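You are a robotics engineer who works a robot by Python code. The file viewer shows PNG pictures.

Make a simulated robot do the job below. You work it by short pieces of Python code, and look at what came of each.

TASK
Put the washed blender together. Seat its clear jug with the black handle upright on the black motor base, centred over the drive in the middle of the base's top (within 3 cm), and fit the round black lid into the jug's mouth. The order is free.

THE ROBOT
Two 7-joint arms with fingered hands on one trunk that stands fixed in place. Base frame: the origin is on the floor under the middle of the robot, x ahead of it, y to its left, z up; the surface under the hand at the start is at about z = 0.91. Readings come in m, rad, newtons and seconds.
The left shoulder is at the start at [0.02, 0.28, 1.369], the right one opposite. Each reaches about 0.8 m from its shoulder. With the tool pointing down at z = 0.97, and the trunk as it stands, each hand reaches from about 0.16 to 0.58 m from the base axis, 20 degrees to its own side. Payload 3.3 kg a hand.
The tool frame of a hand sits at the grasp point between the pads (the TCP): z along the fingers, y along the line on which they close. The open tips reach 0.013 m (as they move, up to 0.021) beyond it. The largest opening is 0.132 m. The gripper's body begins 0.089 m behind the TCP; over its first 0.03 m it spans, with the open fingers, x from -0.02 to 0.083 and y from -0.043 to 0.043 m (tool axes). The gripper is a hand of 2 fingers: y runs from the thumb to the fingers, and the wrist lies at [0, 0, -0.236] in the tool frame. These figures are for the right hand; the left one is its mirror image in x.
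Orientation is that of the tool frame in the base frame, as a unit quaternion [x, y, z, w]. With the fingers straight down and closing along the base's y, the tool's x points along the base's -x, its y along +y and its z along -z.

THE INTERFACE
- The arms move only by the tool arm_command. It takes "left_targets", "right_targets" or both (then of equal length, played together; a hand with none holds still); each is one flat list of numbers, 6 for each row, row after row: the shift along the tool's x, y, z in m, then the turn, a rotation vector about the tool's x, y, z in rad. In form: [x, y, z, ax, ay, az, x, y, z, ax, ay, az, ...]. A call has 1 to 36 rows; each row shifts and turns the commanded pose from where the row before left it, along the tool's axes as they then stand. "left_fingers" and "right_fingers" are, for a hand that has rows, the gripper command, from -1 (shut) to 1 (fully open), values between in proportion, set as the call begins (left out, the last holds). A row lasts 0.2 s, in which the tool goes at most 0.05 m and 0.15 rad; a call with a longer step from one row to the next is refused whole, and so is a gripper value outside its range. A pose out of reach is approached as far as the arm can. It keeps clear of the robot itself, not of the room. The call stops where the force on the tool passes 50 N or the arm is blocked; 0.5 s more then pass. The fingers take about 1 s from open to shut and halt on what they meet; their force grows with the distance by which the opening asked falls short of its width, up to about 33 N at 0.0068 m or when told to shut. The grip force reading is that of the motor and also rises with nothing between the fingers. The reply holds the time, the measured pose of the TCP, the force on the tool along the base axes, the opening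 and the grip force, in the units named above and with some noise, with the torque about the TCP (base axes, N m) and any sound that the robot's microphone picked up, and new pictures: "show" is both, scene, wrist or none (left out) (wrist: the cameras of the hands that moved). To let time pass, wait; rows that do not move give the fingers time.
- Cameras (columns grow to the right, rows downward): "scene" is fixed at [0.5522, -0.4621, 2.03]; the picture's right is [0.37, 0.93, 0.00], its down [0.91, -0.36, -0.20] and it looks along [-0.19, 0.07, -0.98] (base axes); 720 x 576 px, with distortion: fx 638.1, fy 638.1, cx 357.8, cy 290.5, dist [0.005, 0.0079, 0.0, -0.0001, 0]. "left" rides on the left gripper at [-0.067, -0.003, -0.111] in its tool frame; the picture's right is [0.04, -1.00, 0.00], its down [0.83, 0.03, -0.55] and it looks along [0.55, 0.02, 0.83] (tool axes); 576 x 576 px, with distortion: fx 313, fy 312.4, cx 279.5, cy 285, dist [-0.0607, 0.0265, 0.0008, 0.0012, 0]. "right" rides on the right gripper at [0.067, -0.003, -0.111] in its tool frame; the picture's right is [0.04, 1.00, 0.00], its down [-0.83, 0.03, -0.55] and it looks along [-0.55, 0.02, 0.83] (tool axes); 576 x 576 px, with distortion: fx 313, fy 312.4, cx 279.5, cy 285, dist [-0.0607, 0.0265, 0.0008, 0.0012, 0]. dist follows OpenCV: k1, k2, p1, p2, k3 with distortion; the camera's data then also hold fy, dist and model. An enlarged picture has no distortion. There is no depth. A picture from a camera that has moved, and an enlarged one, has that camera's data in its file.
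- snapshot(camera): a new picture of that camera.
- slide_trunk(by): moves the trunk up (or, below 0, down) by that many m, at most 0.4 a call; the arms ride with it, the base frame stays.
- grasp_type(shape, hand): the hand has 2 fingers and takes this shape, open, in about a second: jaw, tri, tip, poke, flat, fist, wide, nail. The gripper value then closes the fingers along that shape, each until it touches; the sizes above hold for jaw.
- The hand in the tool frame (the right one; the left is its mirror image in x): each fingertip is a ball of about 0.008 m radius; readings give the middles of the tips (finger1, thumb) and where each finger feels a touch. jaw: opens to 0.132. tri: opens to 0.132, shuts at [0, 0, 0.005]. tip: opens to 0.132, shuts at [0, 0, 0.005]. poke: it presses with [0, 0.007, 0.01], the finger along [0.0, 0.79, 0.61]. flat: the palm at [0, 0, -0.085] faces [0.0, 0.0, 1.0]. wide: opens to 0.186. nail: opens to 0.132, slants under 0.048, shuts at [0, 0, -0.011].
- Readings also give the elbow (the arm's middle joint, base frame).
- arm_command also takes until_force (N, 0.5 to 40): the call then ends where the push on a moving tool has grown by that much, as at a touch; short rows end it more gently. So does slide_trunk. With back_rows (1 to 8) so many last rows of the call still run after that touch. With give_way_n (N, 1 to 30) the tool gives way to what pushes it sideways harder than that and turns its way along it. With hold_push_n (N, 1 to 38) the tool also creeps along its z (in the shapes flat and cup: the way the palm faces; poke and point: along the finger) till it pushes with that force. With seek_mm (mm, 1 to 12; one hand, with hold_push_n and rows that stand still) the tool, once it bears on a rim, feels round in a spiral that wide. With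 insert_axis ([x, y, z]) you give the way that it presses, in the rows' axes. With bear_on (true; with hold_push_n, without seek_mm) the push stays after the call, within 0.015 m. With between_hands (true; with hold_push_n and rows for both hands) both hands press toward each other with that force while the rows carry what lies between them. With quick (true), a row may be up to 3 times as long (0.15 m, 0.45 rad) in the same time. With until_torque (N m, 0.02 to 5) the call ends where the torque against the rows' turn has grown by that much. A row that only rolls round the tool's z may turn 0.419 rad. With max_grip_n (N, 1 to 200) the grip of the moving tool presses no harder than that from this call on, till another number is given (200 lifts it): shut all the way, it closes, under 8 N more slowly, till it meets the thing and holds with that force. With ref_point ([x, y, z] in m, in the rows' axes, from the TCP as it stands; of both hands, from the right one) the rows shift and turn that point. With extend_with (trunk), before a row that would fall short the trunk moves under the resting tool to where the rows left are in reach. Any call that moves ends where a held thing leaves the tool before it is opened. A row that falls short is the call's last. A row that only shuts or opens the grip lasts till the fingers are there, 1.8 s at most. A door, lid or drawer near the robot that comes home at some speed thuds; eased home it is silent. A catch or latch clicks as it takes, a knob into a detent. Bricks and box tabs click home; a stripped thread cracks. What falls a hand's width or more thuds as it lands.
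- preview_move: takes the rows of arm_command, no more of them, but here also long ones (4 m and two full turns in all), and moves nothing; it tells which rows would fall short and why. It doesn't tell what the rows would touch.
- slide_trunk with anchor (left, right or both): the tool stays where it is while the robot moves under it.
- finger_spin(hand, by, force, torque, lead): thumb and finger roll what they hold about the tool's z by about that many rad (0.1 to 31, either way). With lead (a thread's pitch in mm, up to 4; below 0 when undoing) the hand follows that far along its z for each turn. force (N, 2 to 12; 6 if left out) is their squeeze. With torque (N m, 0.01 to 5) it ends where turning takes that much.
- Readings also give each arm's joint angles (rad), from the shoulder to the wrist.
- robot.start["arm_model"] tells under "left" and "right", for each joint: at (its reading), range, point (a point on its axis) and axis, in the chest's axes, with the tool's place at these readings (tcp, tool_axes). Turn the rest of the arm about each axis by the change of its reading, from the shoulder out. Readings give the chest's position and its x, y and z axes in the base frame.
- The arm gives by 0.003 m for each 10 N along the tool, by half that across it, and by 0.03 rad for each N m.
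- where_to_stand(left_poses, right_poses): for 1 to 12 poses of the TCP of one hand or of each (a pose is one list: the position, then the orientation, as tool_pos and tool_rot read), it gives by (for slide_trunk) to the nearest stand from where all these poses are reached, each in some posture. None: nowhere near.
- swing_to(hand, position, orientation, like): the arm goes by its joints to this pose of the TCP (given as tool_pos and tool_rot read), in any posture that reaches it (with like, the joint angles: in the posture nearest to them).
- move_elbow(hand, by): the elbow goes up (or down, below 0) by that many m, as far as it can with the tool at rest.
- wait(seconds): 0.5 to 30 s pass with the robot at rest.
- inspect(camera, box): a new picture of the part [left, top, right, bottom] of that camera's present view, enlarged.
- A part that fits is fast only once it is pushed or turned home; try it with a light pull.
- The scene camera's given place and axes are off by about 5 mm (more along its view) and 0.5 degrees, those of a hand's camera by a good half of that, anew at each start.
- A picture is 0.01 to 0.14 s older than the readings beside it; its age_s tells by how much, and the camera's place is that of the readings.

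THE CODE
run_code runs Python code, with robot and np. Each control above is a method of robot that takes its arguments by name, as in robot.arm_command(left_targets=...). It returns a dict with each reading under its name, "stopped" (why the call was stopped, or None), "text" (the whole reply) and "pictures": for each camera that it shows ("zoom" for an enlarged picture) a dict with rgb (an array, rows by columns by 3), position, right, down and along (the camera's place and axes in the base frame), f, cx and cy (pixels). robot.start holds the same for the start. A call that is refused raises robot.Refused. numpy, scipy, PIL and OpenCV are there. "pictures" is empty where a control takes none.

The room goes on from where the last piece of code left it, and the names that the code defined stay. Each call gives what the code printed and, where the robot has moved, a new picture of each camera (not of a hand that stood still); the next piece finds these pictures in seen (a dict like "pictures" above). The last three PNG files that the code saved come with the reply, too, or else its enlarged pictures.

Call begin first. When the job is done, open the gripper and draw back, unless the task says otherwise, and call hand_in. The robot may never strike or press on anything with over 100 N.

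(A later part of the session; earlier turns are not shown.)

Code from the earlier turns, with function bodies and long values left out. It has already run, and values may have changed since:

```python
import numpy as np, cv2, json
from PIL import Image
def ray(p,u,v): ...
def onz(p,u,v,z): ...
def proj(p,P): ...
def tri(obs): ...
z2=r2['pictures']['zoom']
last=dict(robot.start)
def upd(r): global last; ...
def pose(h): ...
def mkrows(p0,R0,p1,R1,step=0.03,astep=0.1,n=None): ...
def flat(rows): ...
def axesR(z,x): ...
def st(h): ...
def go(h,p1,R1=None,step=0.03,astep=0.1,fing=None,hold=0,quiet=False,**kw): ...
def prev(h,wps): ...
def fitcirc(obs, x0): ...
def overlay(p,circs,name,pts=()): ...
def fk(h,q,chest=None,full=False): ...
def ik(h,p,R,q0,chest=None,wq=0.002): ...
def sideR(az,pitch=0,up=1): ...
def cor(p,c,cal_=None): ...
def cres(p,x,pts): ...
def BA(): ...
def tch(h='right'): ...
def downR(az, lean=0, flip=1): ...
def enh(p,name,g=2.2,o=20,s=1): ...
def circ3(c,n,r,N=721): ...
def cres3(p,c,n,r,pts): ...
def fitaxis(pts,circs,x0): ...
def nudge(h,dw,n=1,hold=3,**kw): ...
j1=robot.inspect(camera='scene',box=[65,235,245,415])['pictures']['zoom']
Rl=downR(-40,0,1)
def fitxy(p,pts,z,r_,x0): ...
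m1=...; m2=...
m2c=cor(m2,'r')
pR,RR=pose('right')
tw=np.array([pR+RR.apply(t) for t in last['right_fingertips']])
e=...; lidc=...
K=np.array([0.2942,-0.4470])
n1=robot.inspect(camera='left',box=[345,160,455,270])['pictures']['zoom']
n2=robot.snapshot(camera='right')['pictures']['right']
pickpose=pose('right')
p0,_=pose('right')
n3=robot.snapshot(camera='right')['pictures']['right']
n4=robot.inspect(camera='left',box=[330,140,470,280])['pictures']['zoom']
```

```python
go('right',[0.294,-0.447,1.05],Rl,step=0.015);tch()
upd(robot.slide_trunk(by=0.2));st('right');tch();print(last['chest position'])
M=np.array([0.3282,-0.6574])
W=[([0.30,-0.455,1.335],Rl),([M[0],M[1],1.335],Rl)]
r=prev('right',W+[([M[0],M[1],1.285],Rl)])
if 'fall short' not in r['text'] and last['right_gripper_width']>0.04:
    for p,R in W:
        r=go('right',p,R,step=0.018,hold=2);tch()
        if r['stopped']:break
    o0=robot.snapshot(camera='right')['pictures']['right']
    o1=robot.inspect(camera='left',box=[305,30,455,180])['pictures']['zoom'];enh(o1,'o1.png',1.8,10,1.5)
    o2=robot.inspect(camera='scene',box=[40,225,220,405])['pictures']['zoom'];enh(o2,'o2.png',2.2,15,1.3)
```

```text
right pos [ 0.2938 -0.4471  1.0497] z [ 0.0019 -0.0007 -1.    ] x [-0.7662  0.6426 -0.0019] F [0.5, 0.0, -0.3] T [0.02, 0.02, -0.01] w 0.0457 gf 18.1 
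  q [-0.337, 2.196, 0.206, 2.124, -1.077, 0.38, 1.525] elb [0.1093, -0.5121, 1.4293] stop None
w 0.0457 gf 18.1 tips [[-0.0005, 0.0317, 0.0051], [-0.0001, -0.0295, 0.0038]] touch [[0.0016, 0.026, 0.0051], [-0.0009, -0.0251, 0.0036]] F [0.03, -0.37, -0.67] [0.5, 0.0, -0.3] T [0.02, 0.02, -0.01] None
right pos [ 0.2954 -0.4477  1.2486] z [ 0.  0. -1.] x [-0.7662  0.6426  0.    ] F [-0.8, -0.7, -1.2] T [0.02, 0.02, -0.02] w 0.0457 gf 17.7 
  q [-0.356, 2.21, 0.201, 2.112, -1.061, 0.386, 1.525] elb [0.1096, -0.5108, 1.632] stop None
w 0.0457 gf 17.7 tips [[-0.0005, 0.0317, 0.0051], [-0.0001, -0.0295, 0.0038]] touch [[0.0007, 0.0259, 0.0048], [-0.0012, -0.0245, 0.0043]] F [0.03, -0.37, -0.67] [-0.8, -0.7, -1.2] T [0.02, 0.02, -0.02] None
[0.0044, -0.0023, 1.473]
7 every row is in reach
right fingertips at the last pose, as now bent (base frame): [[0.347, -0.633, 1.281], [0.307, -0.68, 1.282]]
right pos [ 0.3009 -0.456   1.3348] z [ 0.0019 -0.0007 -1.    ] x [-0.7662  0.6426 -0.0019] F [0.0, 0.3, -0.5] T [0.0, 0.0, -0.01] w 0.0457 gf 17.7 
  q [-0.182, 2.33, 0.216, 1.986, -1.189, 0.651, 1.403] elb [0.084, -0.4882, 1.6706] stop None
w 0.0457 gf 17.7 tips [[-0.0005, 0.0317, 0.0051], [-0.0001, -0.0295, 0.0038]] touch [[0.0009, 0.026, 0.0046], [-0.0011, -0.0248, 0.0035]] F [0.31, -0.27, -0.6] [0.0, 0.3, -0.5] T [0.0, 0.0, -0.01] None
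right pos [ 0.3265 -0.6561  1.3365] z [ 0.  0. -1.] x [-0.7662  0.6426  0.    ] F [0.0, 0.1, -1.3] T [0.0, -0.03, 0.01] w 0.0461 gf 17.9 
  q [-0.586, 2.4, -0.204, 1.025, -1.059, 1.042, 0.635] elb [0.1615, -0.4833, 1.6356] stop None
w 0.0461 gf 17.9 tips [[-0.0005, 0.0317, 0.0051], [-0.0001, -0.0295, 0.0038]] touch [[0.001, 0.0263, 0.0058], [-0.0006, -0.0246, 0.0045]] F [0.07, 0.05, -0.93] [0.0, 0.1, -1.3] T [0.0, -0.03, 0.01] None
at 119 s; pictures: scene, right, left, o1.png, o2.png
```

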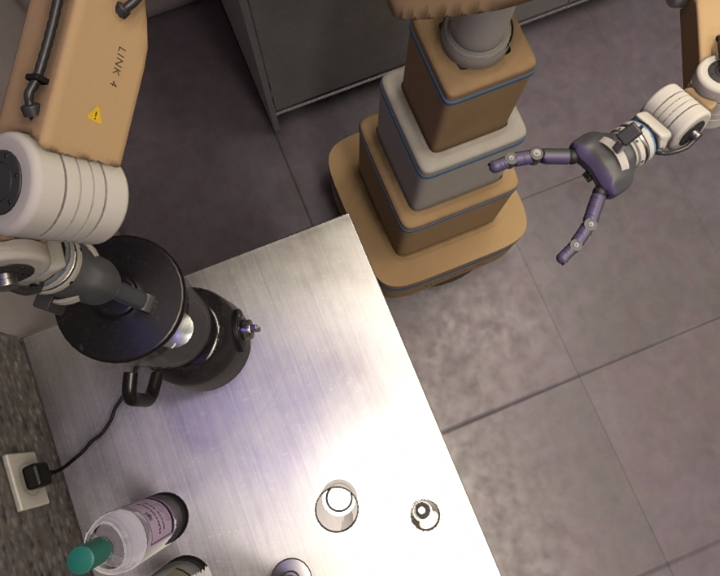

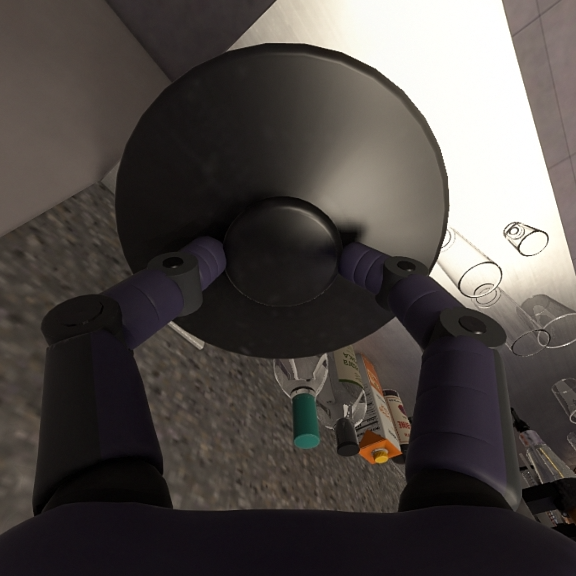

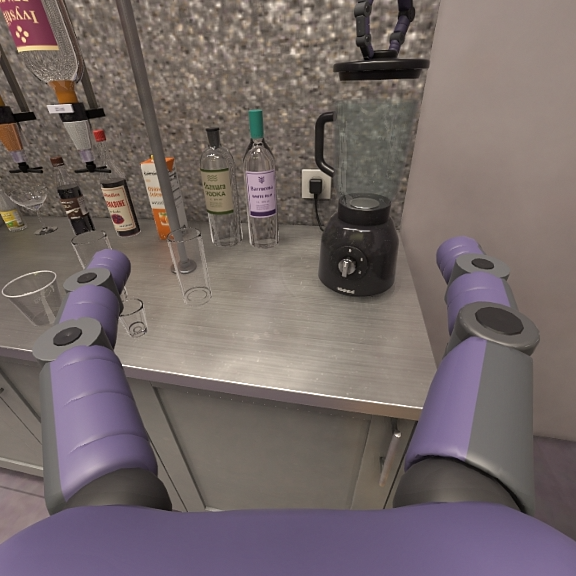

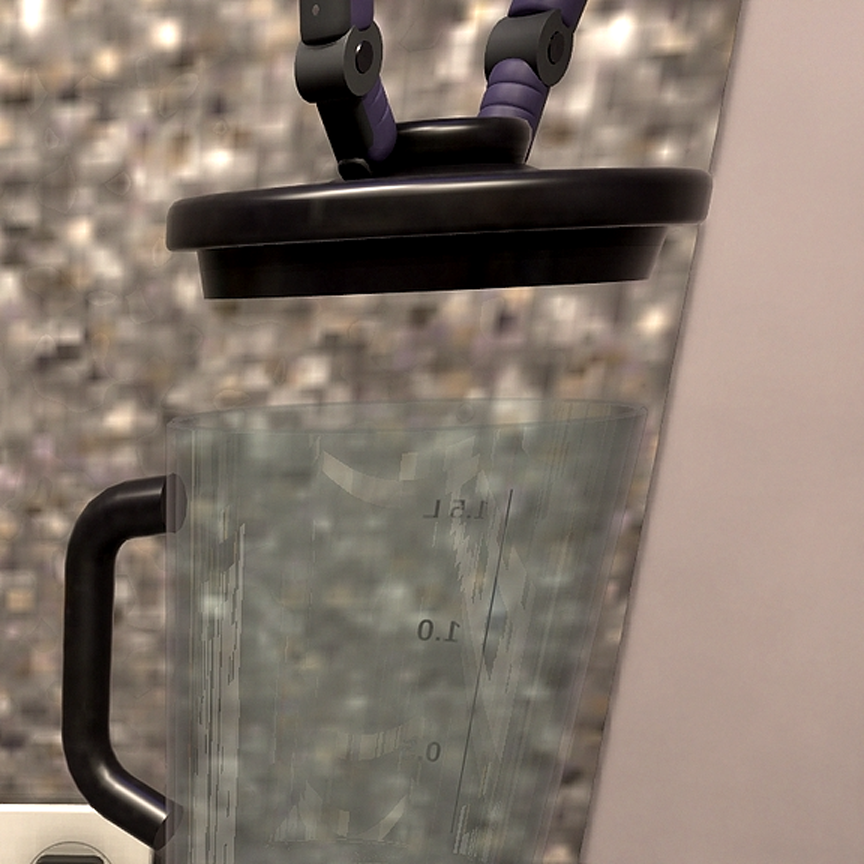

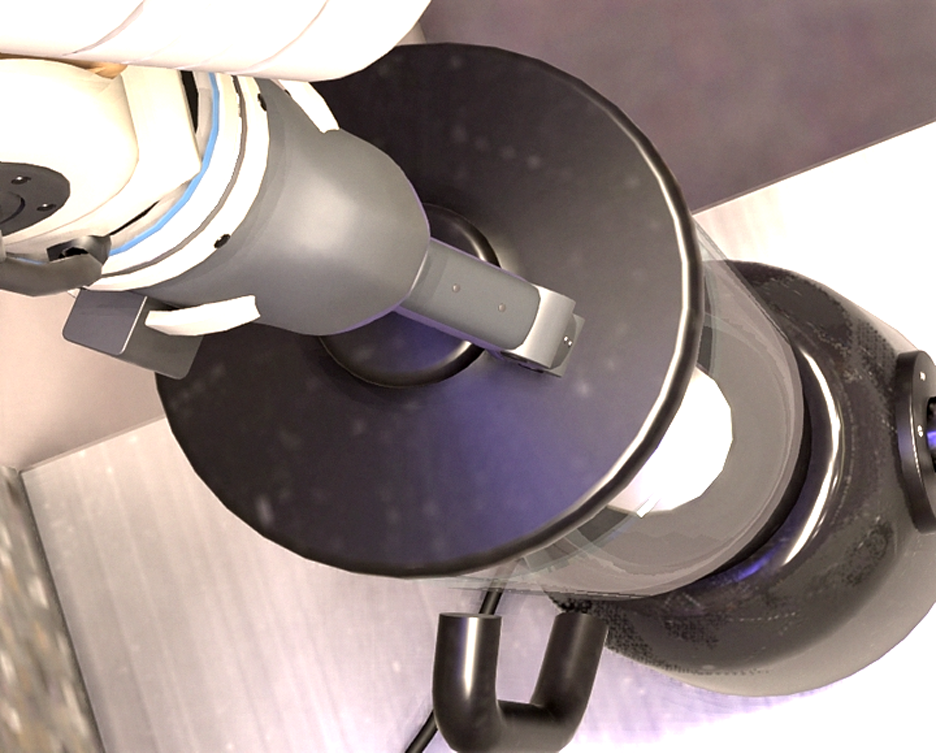

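```python
o1c=cor(o1,'l');o2c=cor(o2,'s');o0c=cor(o0,'r')
def onY(p,u,v,y):
    o,r_=ray(p,u,v);return o+r_*(y-o[1])/r_[1]
for nm,a,b in[('flange',(167,248),(708,220)),('plug bottom',(205,298),(649,280)),('plug top',(198,250),(667,227)),('rim',(167,422),(646,410))]:
    A=onY(o1c,a[0]/1.5,a[1]/1.5,-0.657);B=onY(o1c,b[0]/1.5,b[1]/1.5,-0.657);print(nm,(A+B)/2,np.linalg.norm(A-B)/2,(A-B)[2])
pz=pose('right')[0][2]
zf=pz-(0.9483-0.930)
print('scene lid',fitxy(o2c,np.array([(157,378),(703,310),(410,577),(440,43),(230,510),(640,125),(600,515)])/1.3,zf,0.0741,[.328,-.657]))
print('scene rim',fitxy(cor(j1,'s'),[(107,262),(476,235),(300,56),(280,421)],1.265,0.0698,[.328,-.657]))
print('scene rim',fitxy(cor(j1,'s'),[(107,262),(476,235),(300,56),(280,421)],1.267,0.0698,[.328,-.657]))
print('hand lid',fitxy(o0c,[(116,195),(449,200),(285,43),(282,358)],zf,0.0737,[.328,-.657]))
print('hand lid at pick',fitxy(cor(n2,'r'),[(115,195),(449,200),(285,43),(282,358)],0.930,0.0737,[.294,-.447]),pickpose[0])
```

```text
flange [ 0.3253 -0.657   1.3085] 0.07486861919230378 2.6827416500507795e-05
plug bottom [ 0.3257 -0.657   1.2954] 0.06247404670167772 0.0006247262103067364
plug top [ 0.326  -0.657   1.3075] 0.06504706337584447 0.0002767638861562727
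rim [ 0.3276 -0.657   1.2636] 0.07000548958141821 0.001018733296362484
scene lid (array([ 0.3283, -0.6533]), array([ 0.4, -0.3, -1.1, -0.1, -0.1, -0.2,  1.1]))
scene rim (array([ 0.329 , -0.6572]), array([-0.5, -0.5, -0. ,  0. ]))
scene rim (array([ 0.3296, -0.6567]), array([-0.7, -0.7, -0.2, -0.1]))
hand lid (array([ 0.328 , -0.6541]), array([-1.4, -1.4,  0.1, -1.3]))
hand lid at pick (array([ 0.2958, -0.4461]), array([-0.8, -0.8,  0.1, -0.6])) [ 0.294  -0.4477  0.9483]
at 119 s; pictures: none, as the robot has not moved
```

```python
p0,_=pose('right');T=p0[:2]+[0.0014,-0.003];print(T)
go('right',[T[0],T[1],1.309],Rl,step=0.005,hold=3);tch()
p1=robot.inspect(camera='left',box=[320,55,440,175])['pictures']['zoom'];enh(p1,'p1.png',1.8,10,1.5)
p2=robot.inspect(camera='scene',box=[40,225,220,405])['pictures']['zoom'];enh(p2,'p2.png',2.2,15,1.3)
```

```text
[ 0.3279 -0.6591]
right pos [ 0.3283 -0.6579  1.3088] z [ 0.  0. -1.] x [-0.7662  0.6426  0.    ] F [0.7, -0.8, -2.0] T [0.0, 0.04, -0.01] w 0.0461 gf 17.7 
  q [-0.607, 2.344, -0.154, 1.059, -1.035, 0.958, 0.67] elb [0.1576, -0.4923, 1.6246] stop None
w 0.0461 gf 17.7 tips [[-0.0005, 0.0317, 0.0051], [-0.0001, -0.0295, 0.0038]] touch [[0.0006, 0.0263, 0.0053], [-0.0005, -0.0252, 0.0045]] F [0.13, -0.12, -0.77] [0.7, -0.8, -2.0] T [0.0, 0.04, -0.01] None
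at 121 s; pictures: scene, right, p1.png, p2.png
```

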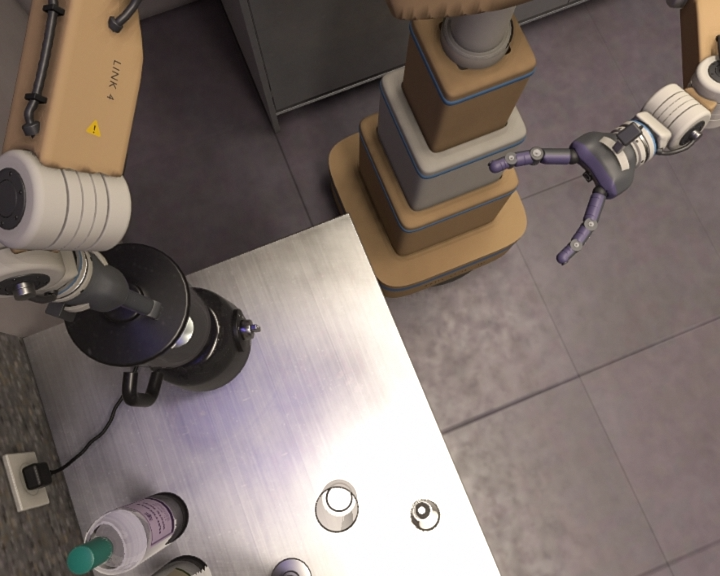

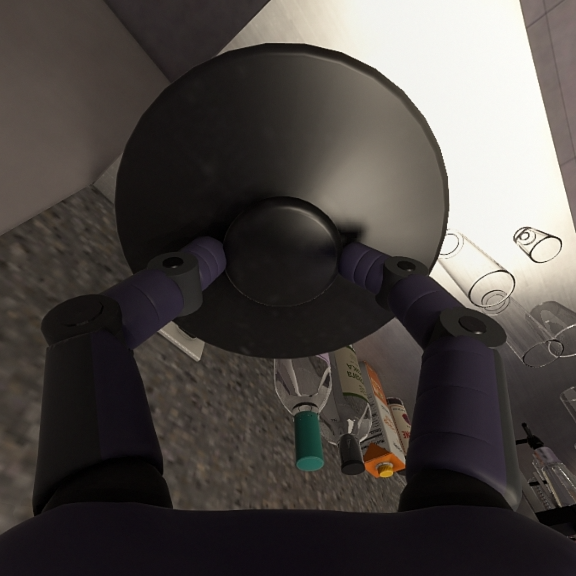

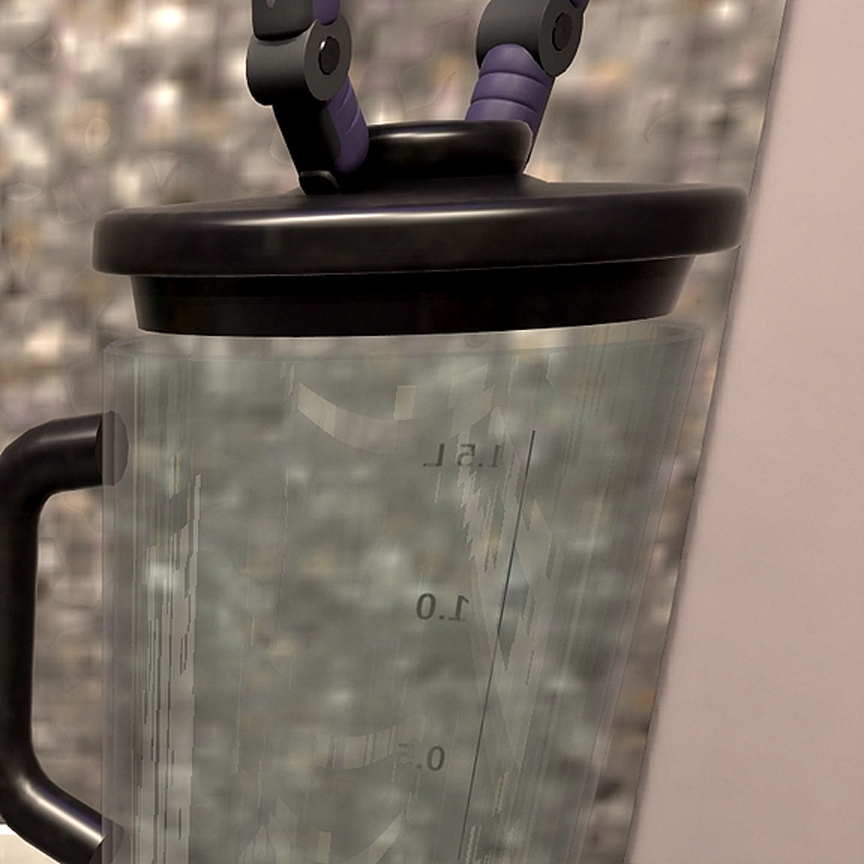

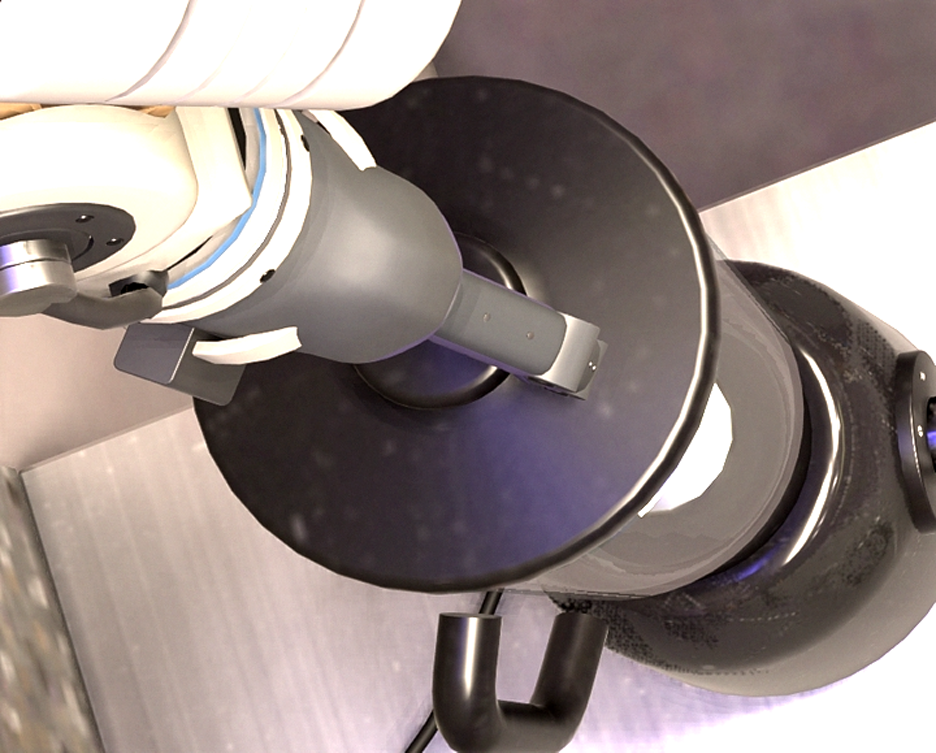

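```python
r=go('right',[0.3283,-0.6587,1.286],Rl,step=0.0015,until_force=4);tch()
print(r['text'][-700:])
upd(robot.wait(seconds=0.6));tch()
q1=robot.inspect(camera='left',box=[320,55,440,175])['pictures']['zoom'];enh(q1,'q1.png',1.8,10,1.5)
```

```text
right pos [ 0.3276 -0.6579  1.2925] z [ 0.0012 -0.0026 -1.    ] x [-0.7662  0.6426 -0.0026] F [-0.2, -0.5, 0.5] T [-0.08, 0.04, -0.01] w 0.046 gf 17.7 
  q [-0.62, 2.311, -0.126, 1.087, -1.018, 0.904, 0.696] elb [0.1538, -0.4951, 1.6162] stop stopped in row 15 (right hand): the force on the tool changed by as much as was asked; the commanded pose now lies on the row's line, as far along as the tool got
w 0.046 gf 17.7 tips [[-0.0002, 0.0301, 0.0047], [0.0, -0.0314, 0.0059]] touch [[0.0007, 0.026, 0.0054], [-0.0013, -0.0257, 0.0045]] F [0.13, -0.12, -0.77] [-0.2, -0.5, 0.5] T [-0.08, 0.04, -0.01] stopped in row 15 (right hand): the force on the tool changed by as much as was asked; the commanded pose now lies on the row's line, as far along as the tool got
ipper_width: 0.046
right_grip_force: 17.7
right_shape: jaw
right_fingertips: [[-0.0002, 0.0301, 0.0047], [0.0, -0.0314, 0.0059]]
right_touch: [[0.0007, 0.026, 0.0054], [-0.0013, -0.0257, 0.0045]]
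right_joint angles: [-0.62, 2.311, -0.126, 1.087, -1.018, 0.904, 0.696]
right_elbow: [0.1538, -0.4951, 1.6162]
right joints allow a turn about the tool's z of: [2.618, -5.411]
trunk travel left (down, up): [-0.756, 0.005]
chest position: [0.0042, -0.0032, 1.4741]
chest axes: [[1.0, 0.0, -0.0027], [0.0, 1.0, 0.0024], [0.0027, -0.0024, 1.0]]
stopped in row 15 (right hand): the force on the tool changed by as much as was asked; the commanded pose now lies on the row's line, as far along as the tool got
w 0.046 gf 18.1 tips [[-0.0002, 0.0301, 0.0047], [0.0, -0.0314, 0.0059]] touch [[0.0014, 0.0253, 0.0053], [-0.001, -0.0249, 0.0035]] F [0.18, -0.17, 0.07] [0.1, 0.8, 0.1] T [-0.07, 0.02, 0.01] None
at 125 s; pictures: scene, right, q1.png
```

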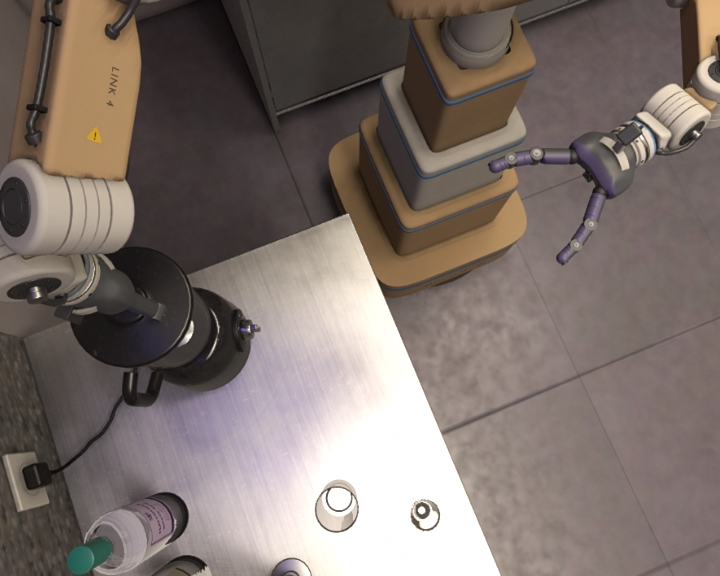

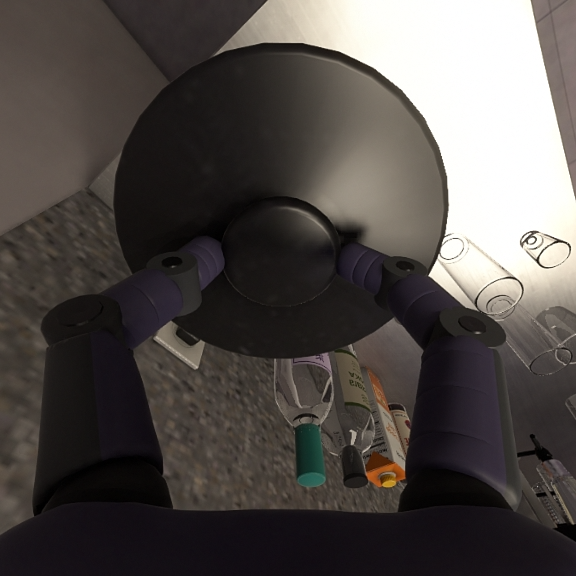

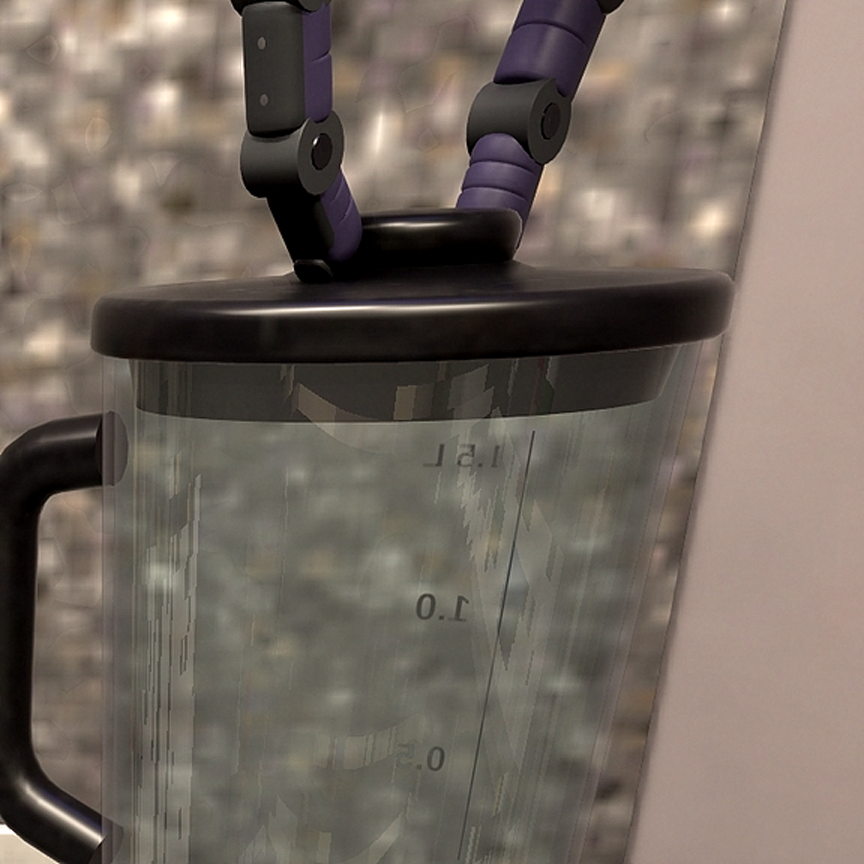

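```python
r=upd(robot.arm_command(right_targets=[0]*6*10,hold_push_n=15));print(r['text'][r['text'].find('right_tool_pos'):]);
q2=robot.inspect(camera='left',box=[320,55,440,175])['pictures']['zoom'];enh(q2,'q2.png',1.8,10,1.5)
```

```text
right_tool_pos: [0.3276, -0.6577, 1.292]
right_tool_rot: [0.343, 0.939, -0.003, 0.001]
right_force: [-0.5, 1.0, 13.8]
right_mean force: [-0.55, 0.18, 12.86]
right_ft_torque: [-0.05, 0.09, 0.0]
right_gripper_width: 0.0457
right_grip_force: 17.6
right_shape: jaw
right_fingertips: [[-0.0003, 0.0299, 0.004], [0.0005, -0.0315, 0.0037]]
right_touch: [[0.0003, 0.0258, 0.0054], [-0.0001, -0.0274, 0.0063]]
right_joint angles: [-0.634, 2.311, -0.124, 1.075, -1.011, 0.908, 0.696]
right_elbow: [0.1575, -0.4943, 1.6119]
right joints allow a turn about the tool's z of: [2.618, -5.411]
trunk travel left (down, up): [-0.756, 0.005]
chest position: [0.0021, -0.002, 1.4741]
chest axes: [[1.0, 0.0, -0.0016], [0.0, 1.0, 0.0006], [0.0016, -0.0006, 1.0]]
at 127 s; pictures: scene, left, q2.png
```

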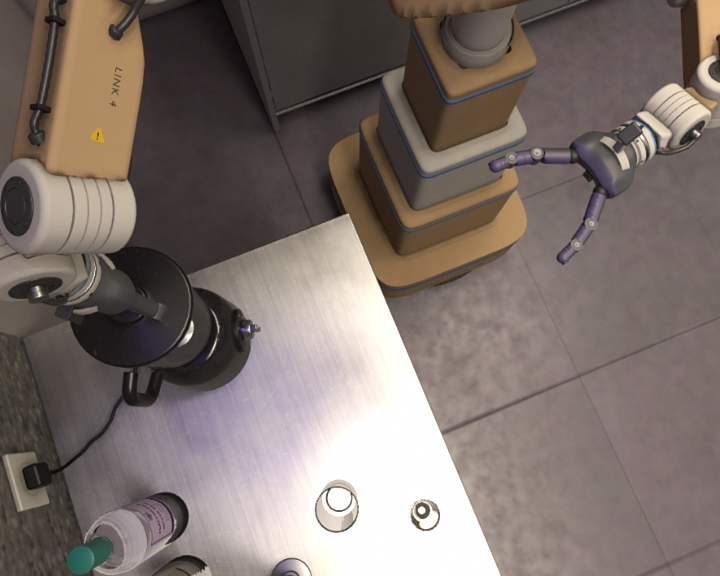

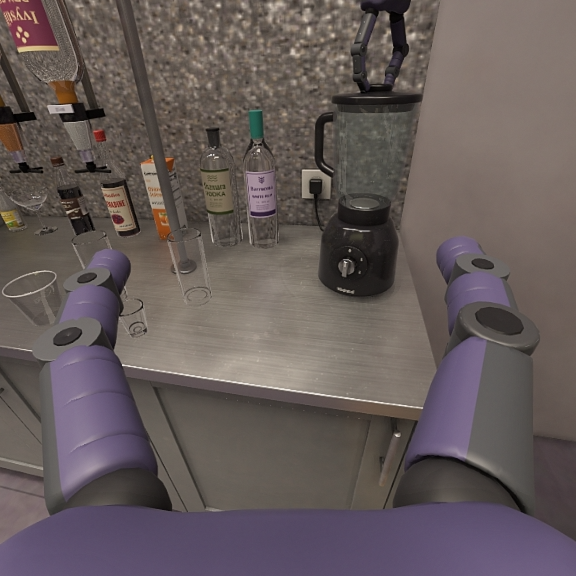

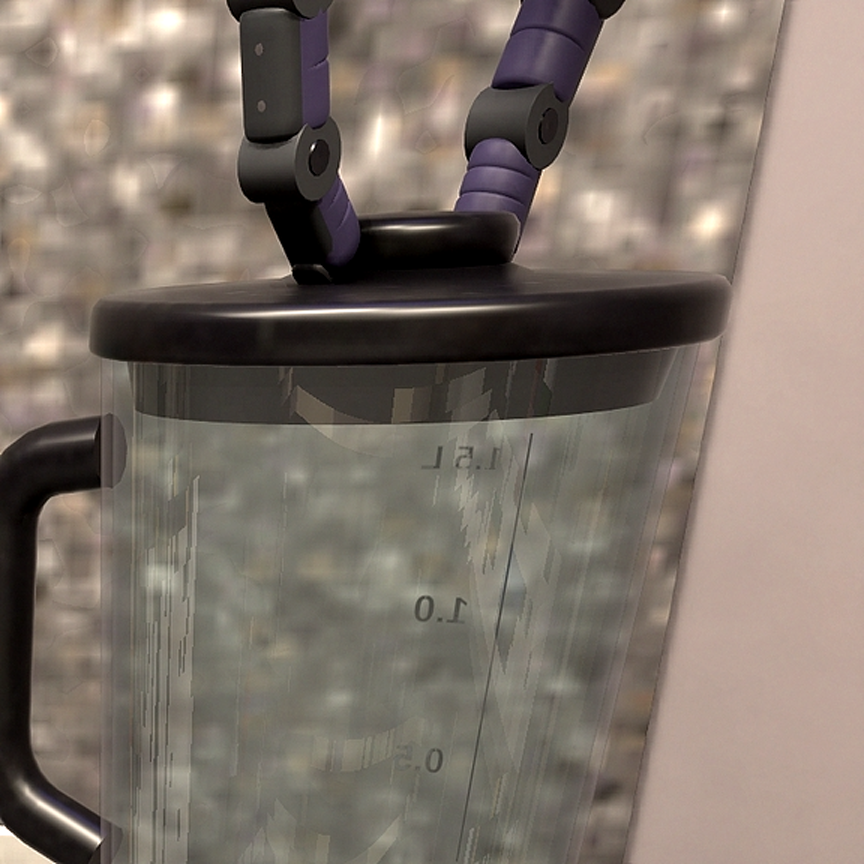

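```python
upd(robot.wait(seconds=0.5));tch()
for k in range(4):
    if last['right_mean force'][2]>2.5:
        nudge('right',[0,0,min(0.003,0.0003*last['right_mean force'][2])],n=2);tch()
last.pop('right_touch',None)
upd(robot.arm_command(right_targets=[0]*6*6,right_fingers=0.1));tch()
p0,_=pose('right')
if last['right_gripper_width']>0.065:
    go('right',[p0[0],p0[1],1.345],Rl,step=0.008);tch()
    W=[([0.32,-0.56,1.35],Rl),([0.33,-0.42,1.35],Rl)]
    r=prev('right',W)
    if 'fall short' not in r['text']:
        go('right',*W[0],step=0.02,fing=1,hold=2)
        u0=robot.snapshot(camera='right')['pictures']['right']
        go('right',*W[1],step=0.025)
        upd(robot.wait(seconds=2))
        u1=robot.inspect(camera='left',box=[260,75,490,305])['pictures']['zoom'];enh(u1,'u1.png',1.6,5,1.6)
        u2=robot.inspect(camera='scene',box=[55,230,275,420])['pictures']['zoom'];enh(u2,'u2.png',1.8,10,1.2)
        enh(u0,'u0.png',1.5,5,1.2)
```

```text
w 0.0457 gf 17.5 tips [[-0.0003, 0.0299, 0.004], [0.0005, -0.0315, 0.0037]] touch [[0.0006, 0.0262, 0.0056], [0.0003, -0.0272, 0.0059]] F [-0.83, 0.97, 14.6] [-0.6, 0.3, 14.4] T [-0.01, 0.11, 0.01] None
w 0.046 gf 18.5 tips [[-0.0003, 0.0299, 0.004], [0.0005, -0.0315, 0.0037]] touch [[0.0008, 0.026, 0.0059], [-0.0004, -0.0261, 0.0048]] F [0.31, -0.02, 8.84] [0.1, 0.2, 9.6] T [-0.08, 0.01, 0.0] None
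w 0.0462 gf 18.2 tips [[-0.0003, 0.0299, 0.004], [0.0005, -0.0315, 0.0037]] touch [[0.0009, 0.0259, 0.0053], [-0.001, -0.0251, 0.0043]] F [-0.15, 0.22, 2.5] [-0.5, 0.6, 2.4] T [-0.02, 0.02, -0.01] None
w 0.073 gf 0.1 tips [[0.0, 0.0447, 0.0046], [0.0001, -0.0446, 0.0056]] touch [[0.0001, 0.0462, 0.0141], None] F [0.14, 0.21, 2.44] [-0.5, 0.6, 1.2] T [0.14, -0.07, -0.02] None
right pos [ 0.3278 -0.6569  1.3436] z [ 0.0019 -0.0007 -1.    ] x [-0.7662  0.6426 -0.0019] F [-0.6, 0.5, -0.3] T [0.01, 0.02, 0.0] w 0.0728 gf 0.1 
  q [-0.599, 2.419, -0.229, 0.995, -1.051, 1.084, 0.625] elb [0.1626, -0.4787, 1.6321] stop None
w 0.0728 gf 0.1 tips [[-0.0006, 0.0441, 0.0059], [0.0001, -0.0446, 0.0056]] touch [[0.0001, 0.0462, 0.0141], None] F [0.14, 0.21, 2.44] [-0.6, 0.5, -0.3] T [0.01, 0.02, 0.0] None
5 every row is in reach
right fingertips at the last pose, as now bent (base frame): [[0.359, -0.388, 1.343], [0.301, -0.456, 1.344]]
right pos [ 0.3194 -0.56    1.3493] z [-0.0077 -0.0036 -1.    ] x [-0.7674  0.6412  0.0036] F [0.8, -0.4, -0.2] T [0.03, 0.0, 0.02] w 0.1314 gf 0.0 
  q [-0.302, 2.381, 0.007, 1.513, -1.213, 0.782, 0.922] elb [0.1121, -0.482, 1.6663] stop None
right pos [ 0.3309 -0.4204  1.349 ] z [-0.0044 -0.0005 -1.    ] x [-0.7645  0.6446  0.0031] F [-0.5, 1.0, -0.2] T [0.0, 0.0, -0.01] w 0.1314 gf 0.0 
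  q [-0.319, 2.423, 0.374, 1.906, -1.173, 0.714, 1.489] elb [0.115, -0.4625, 1.6833] stop None
at 141 s; pictures: scene, right, left, u1.png, u2.png, u0.png
```

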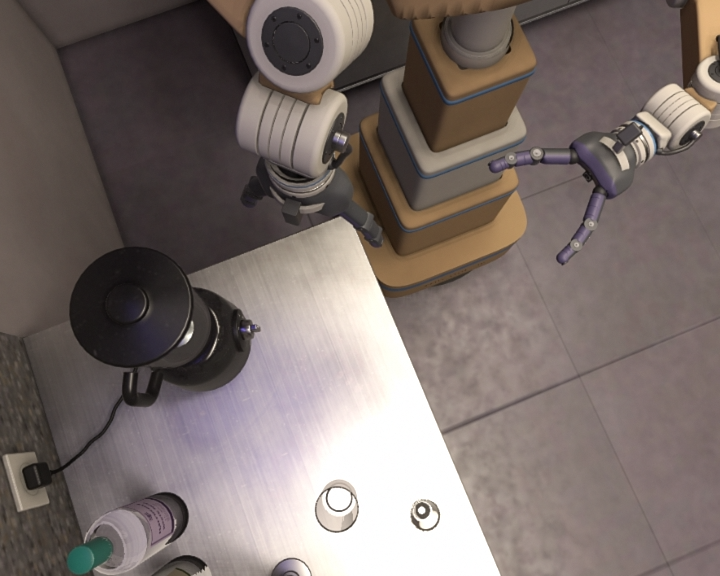

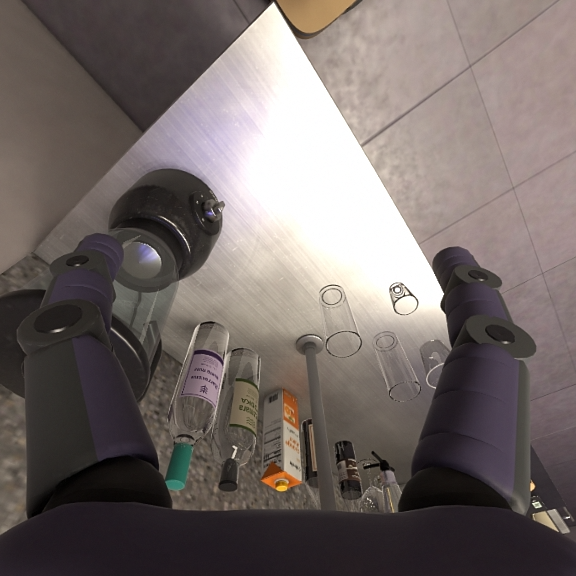

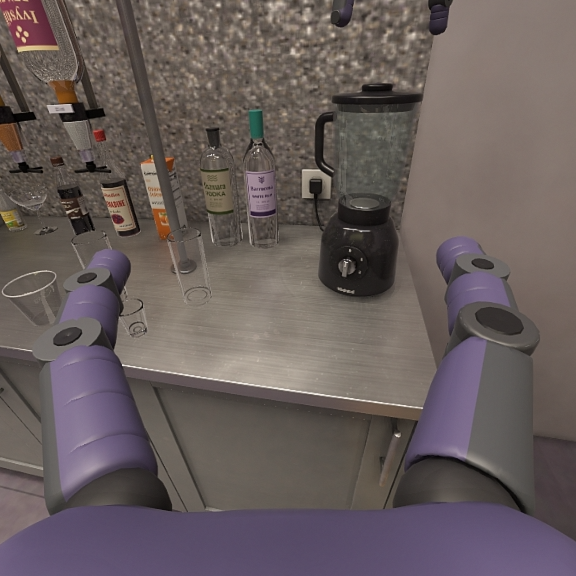

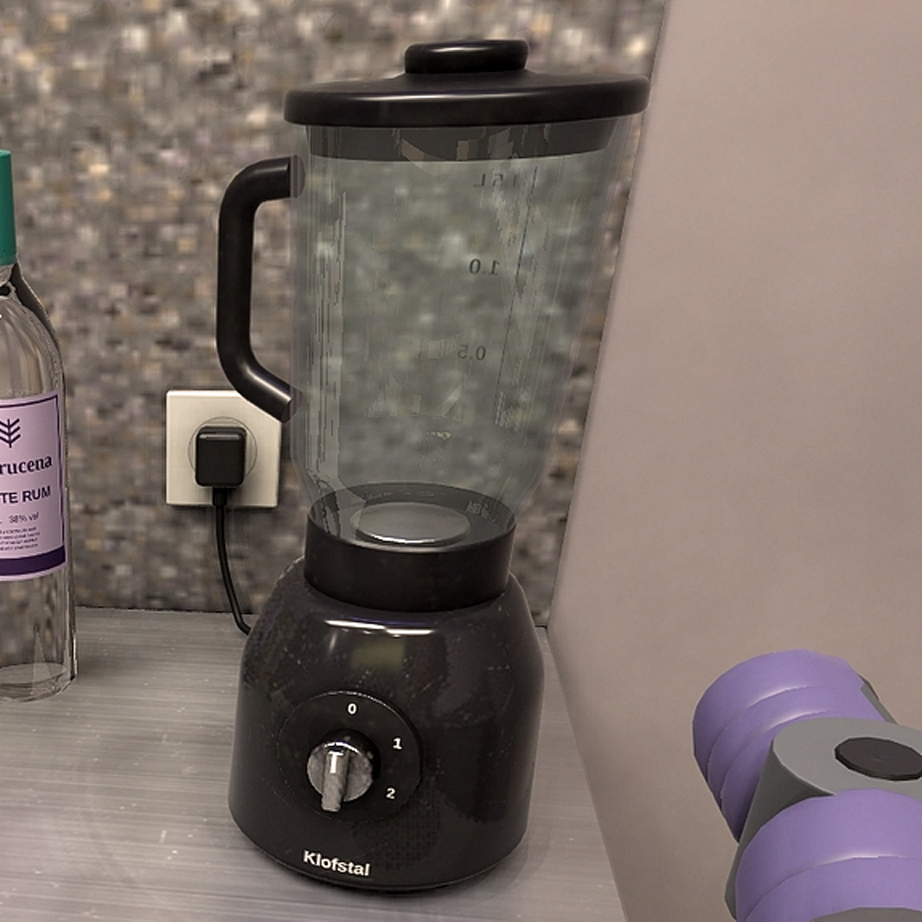

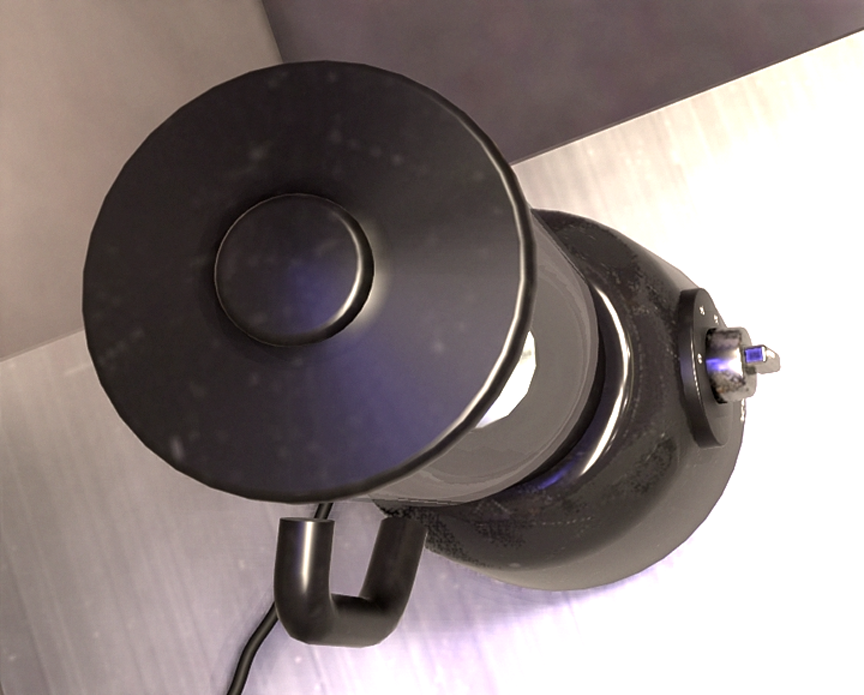

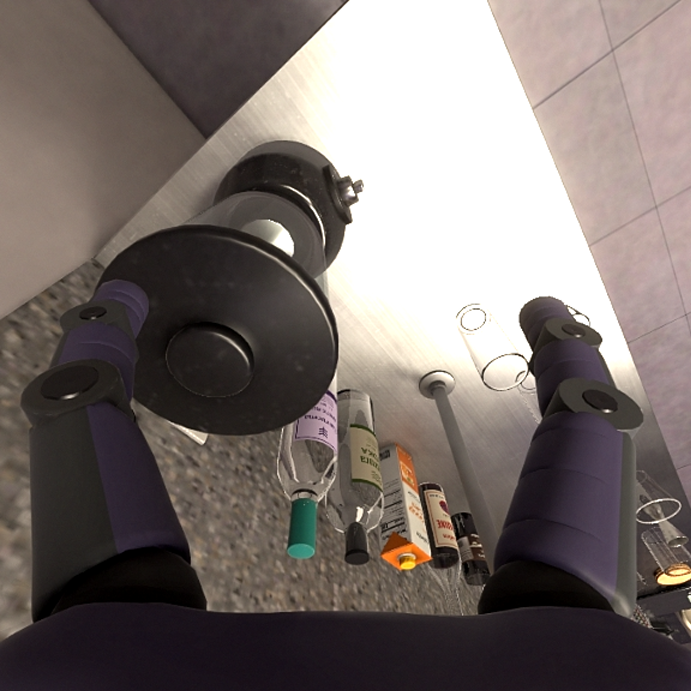

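Request:
hand_in()

```text
Handed in.
```

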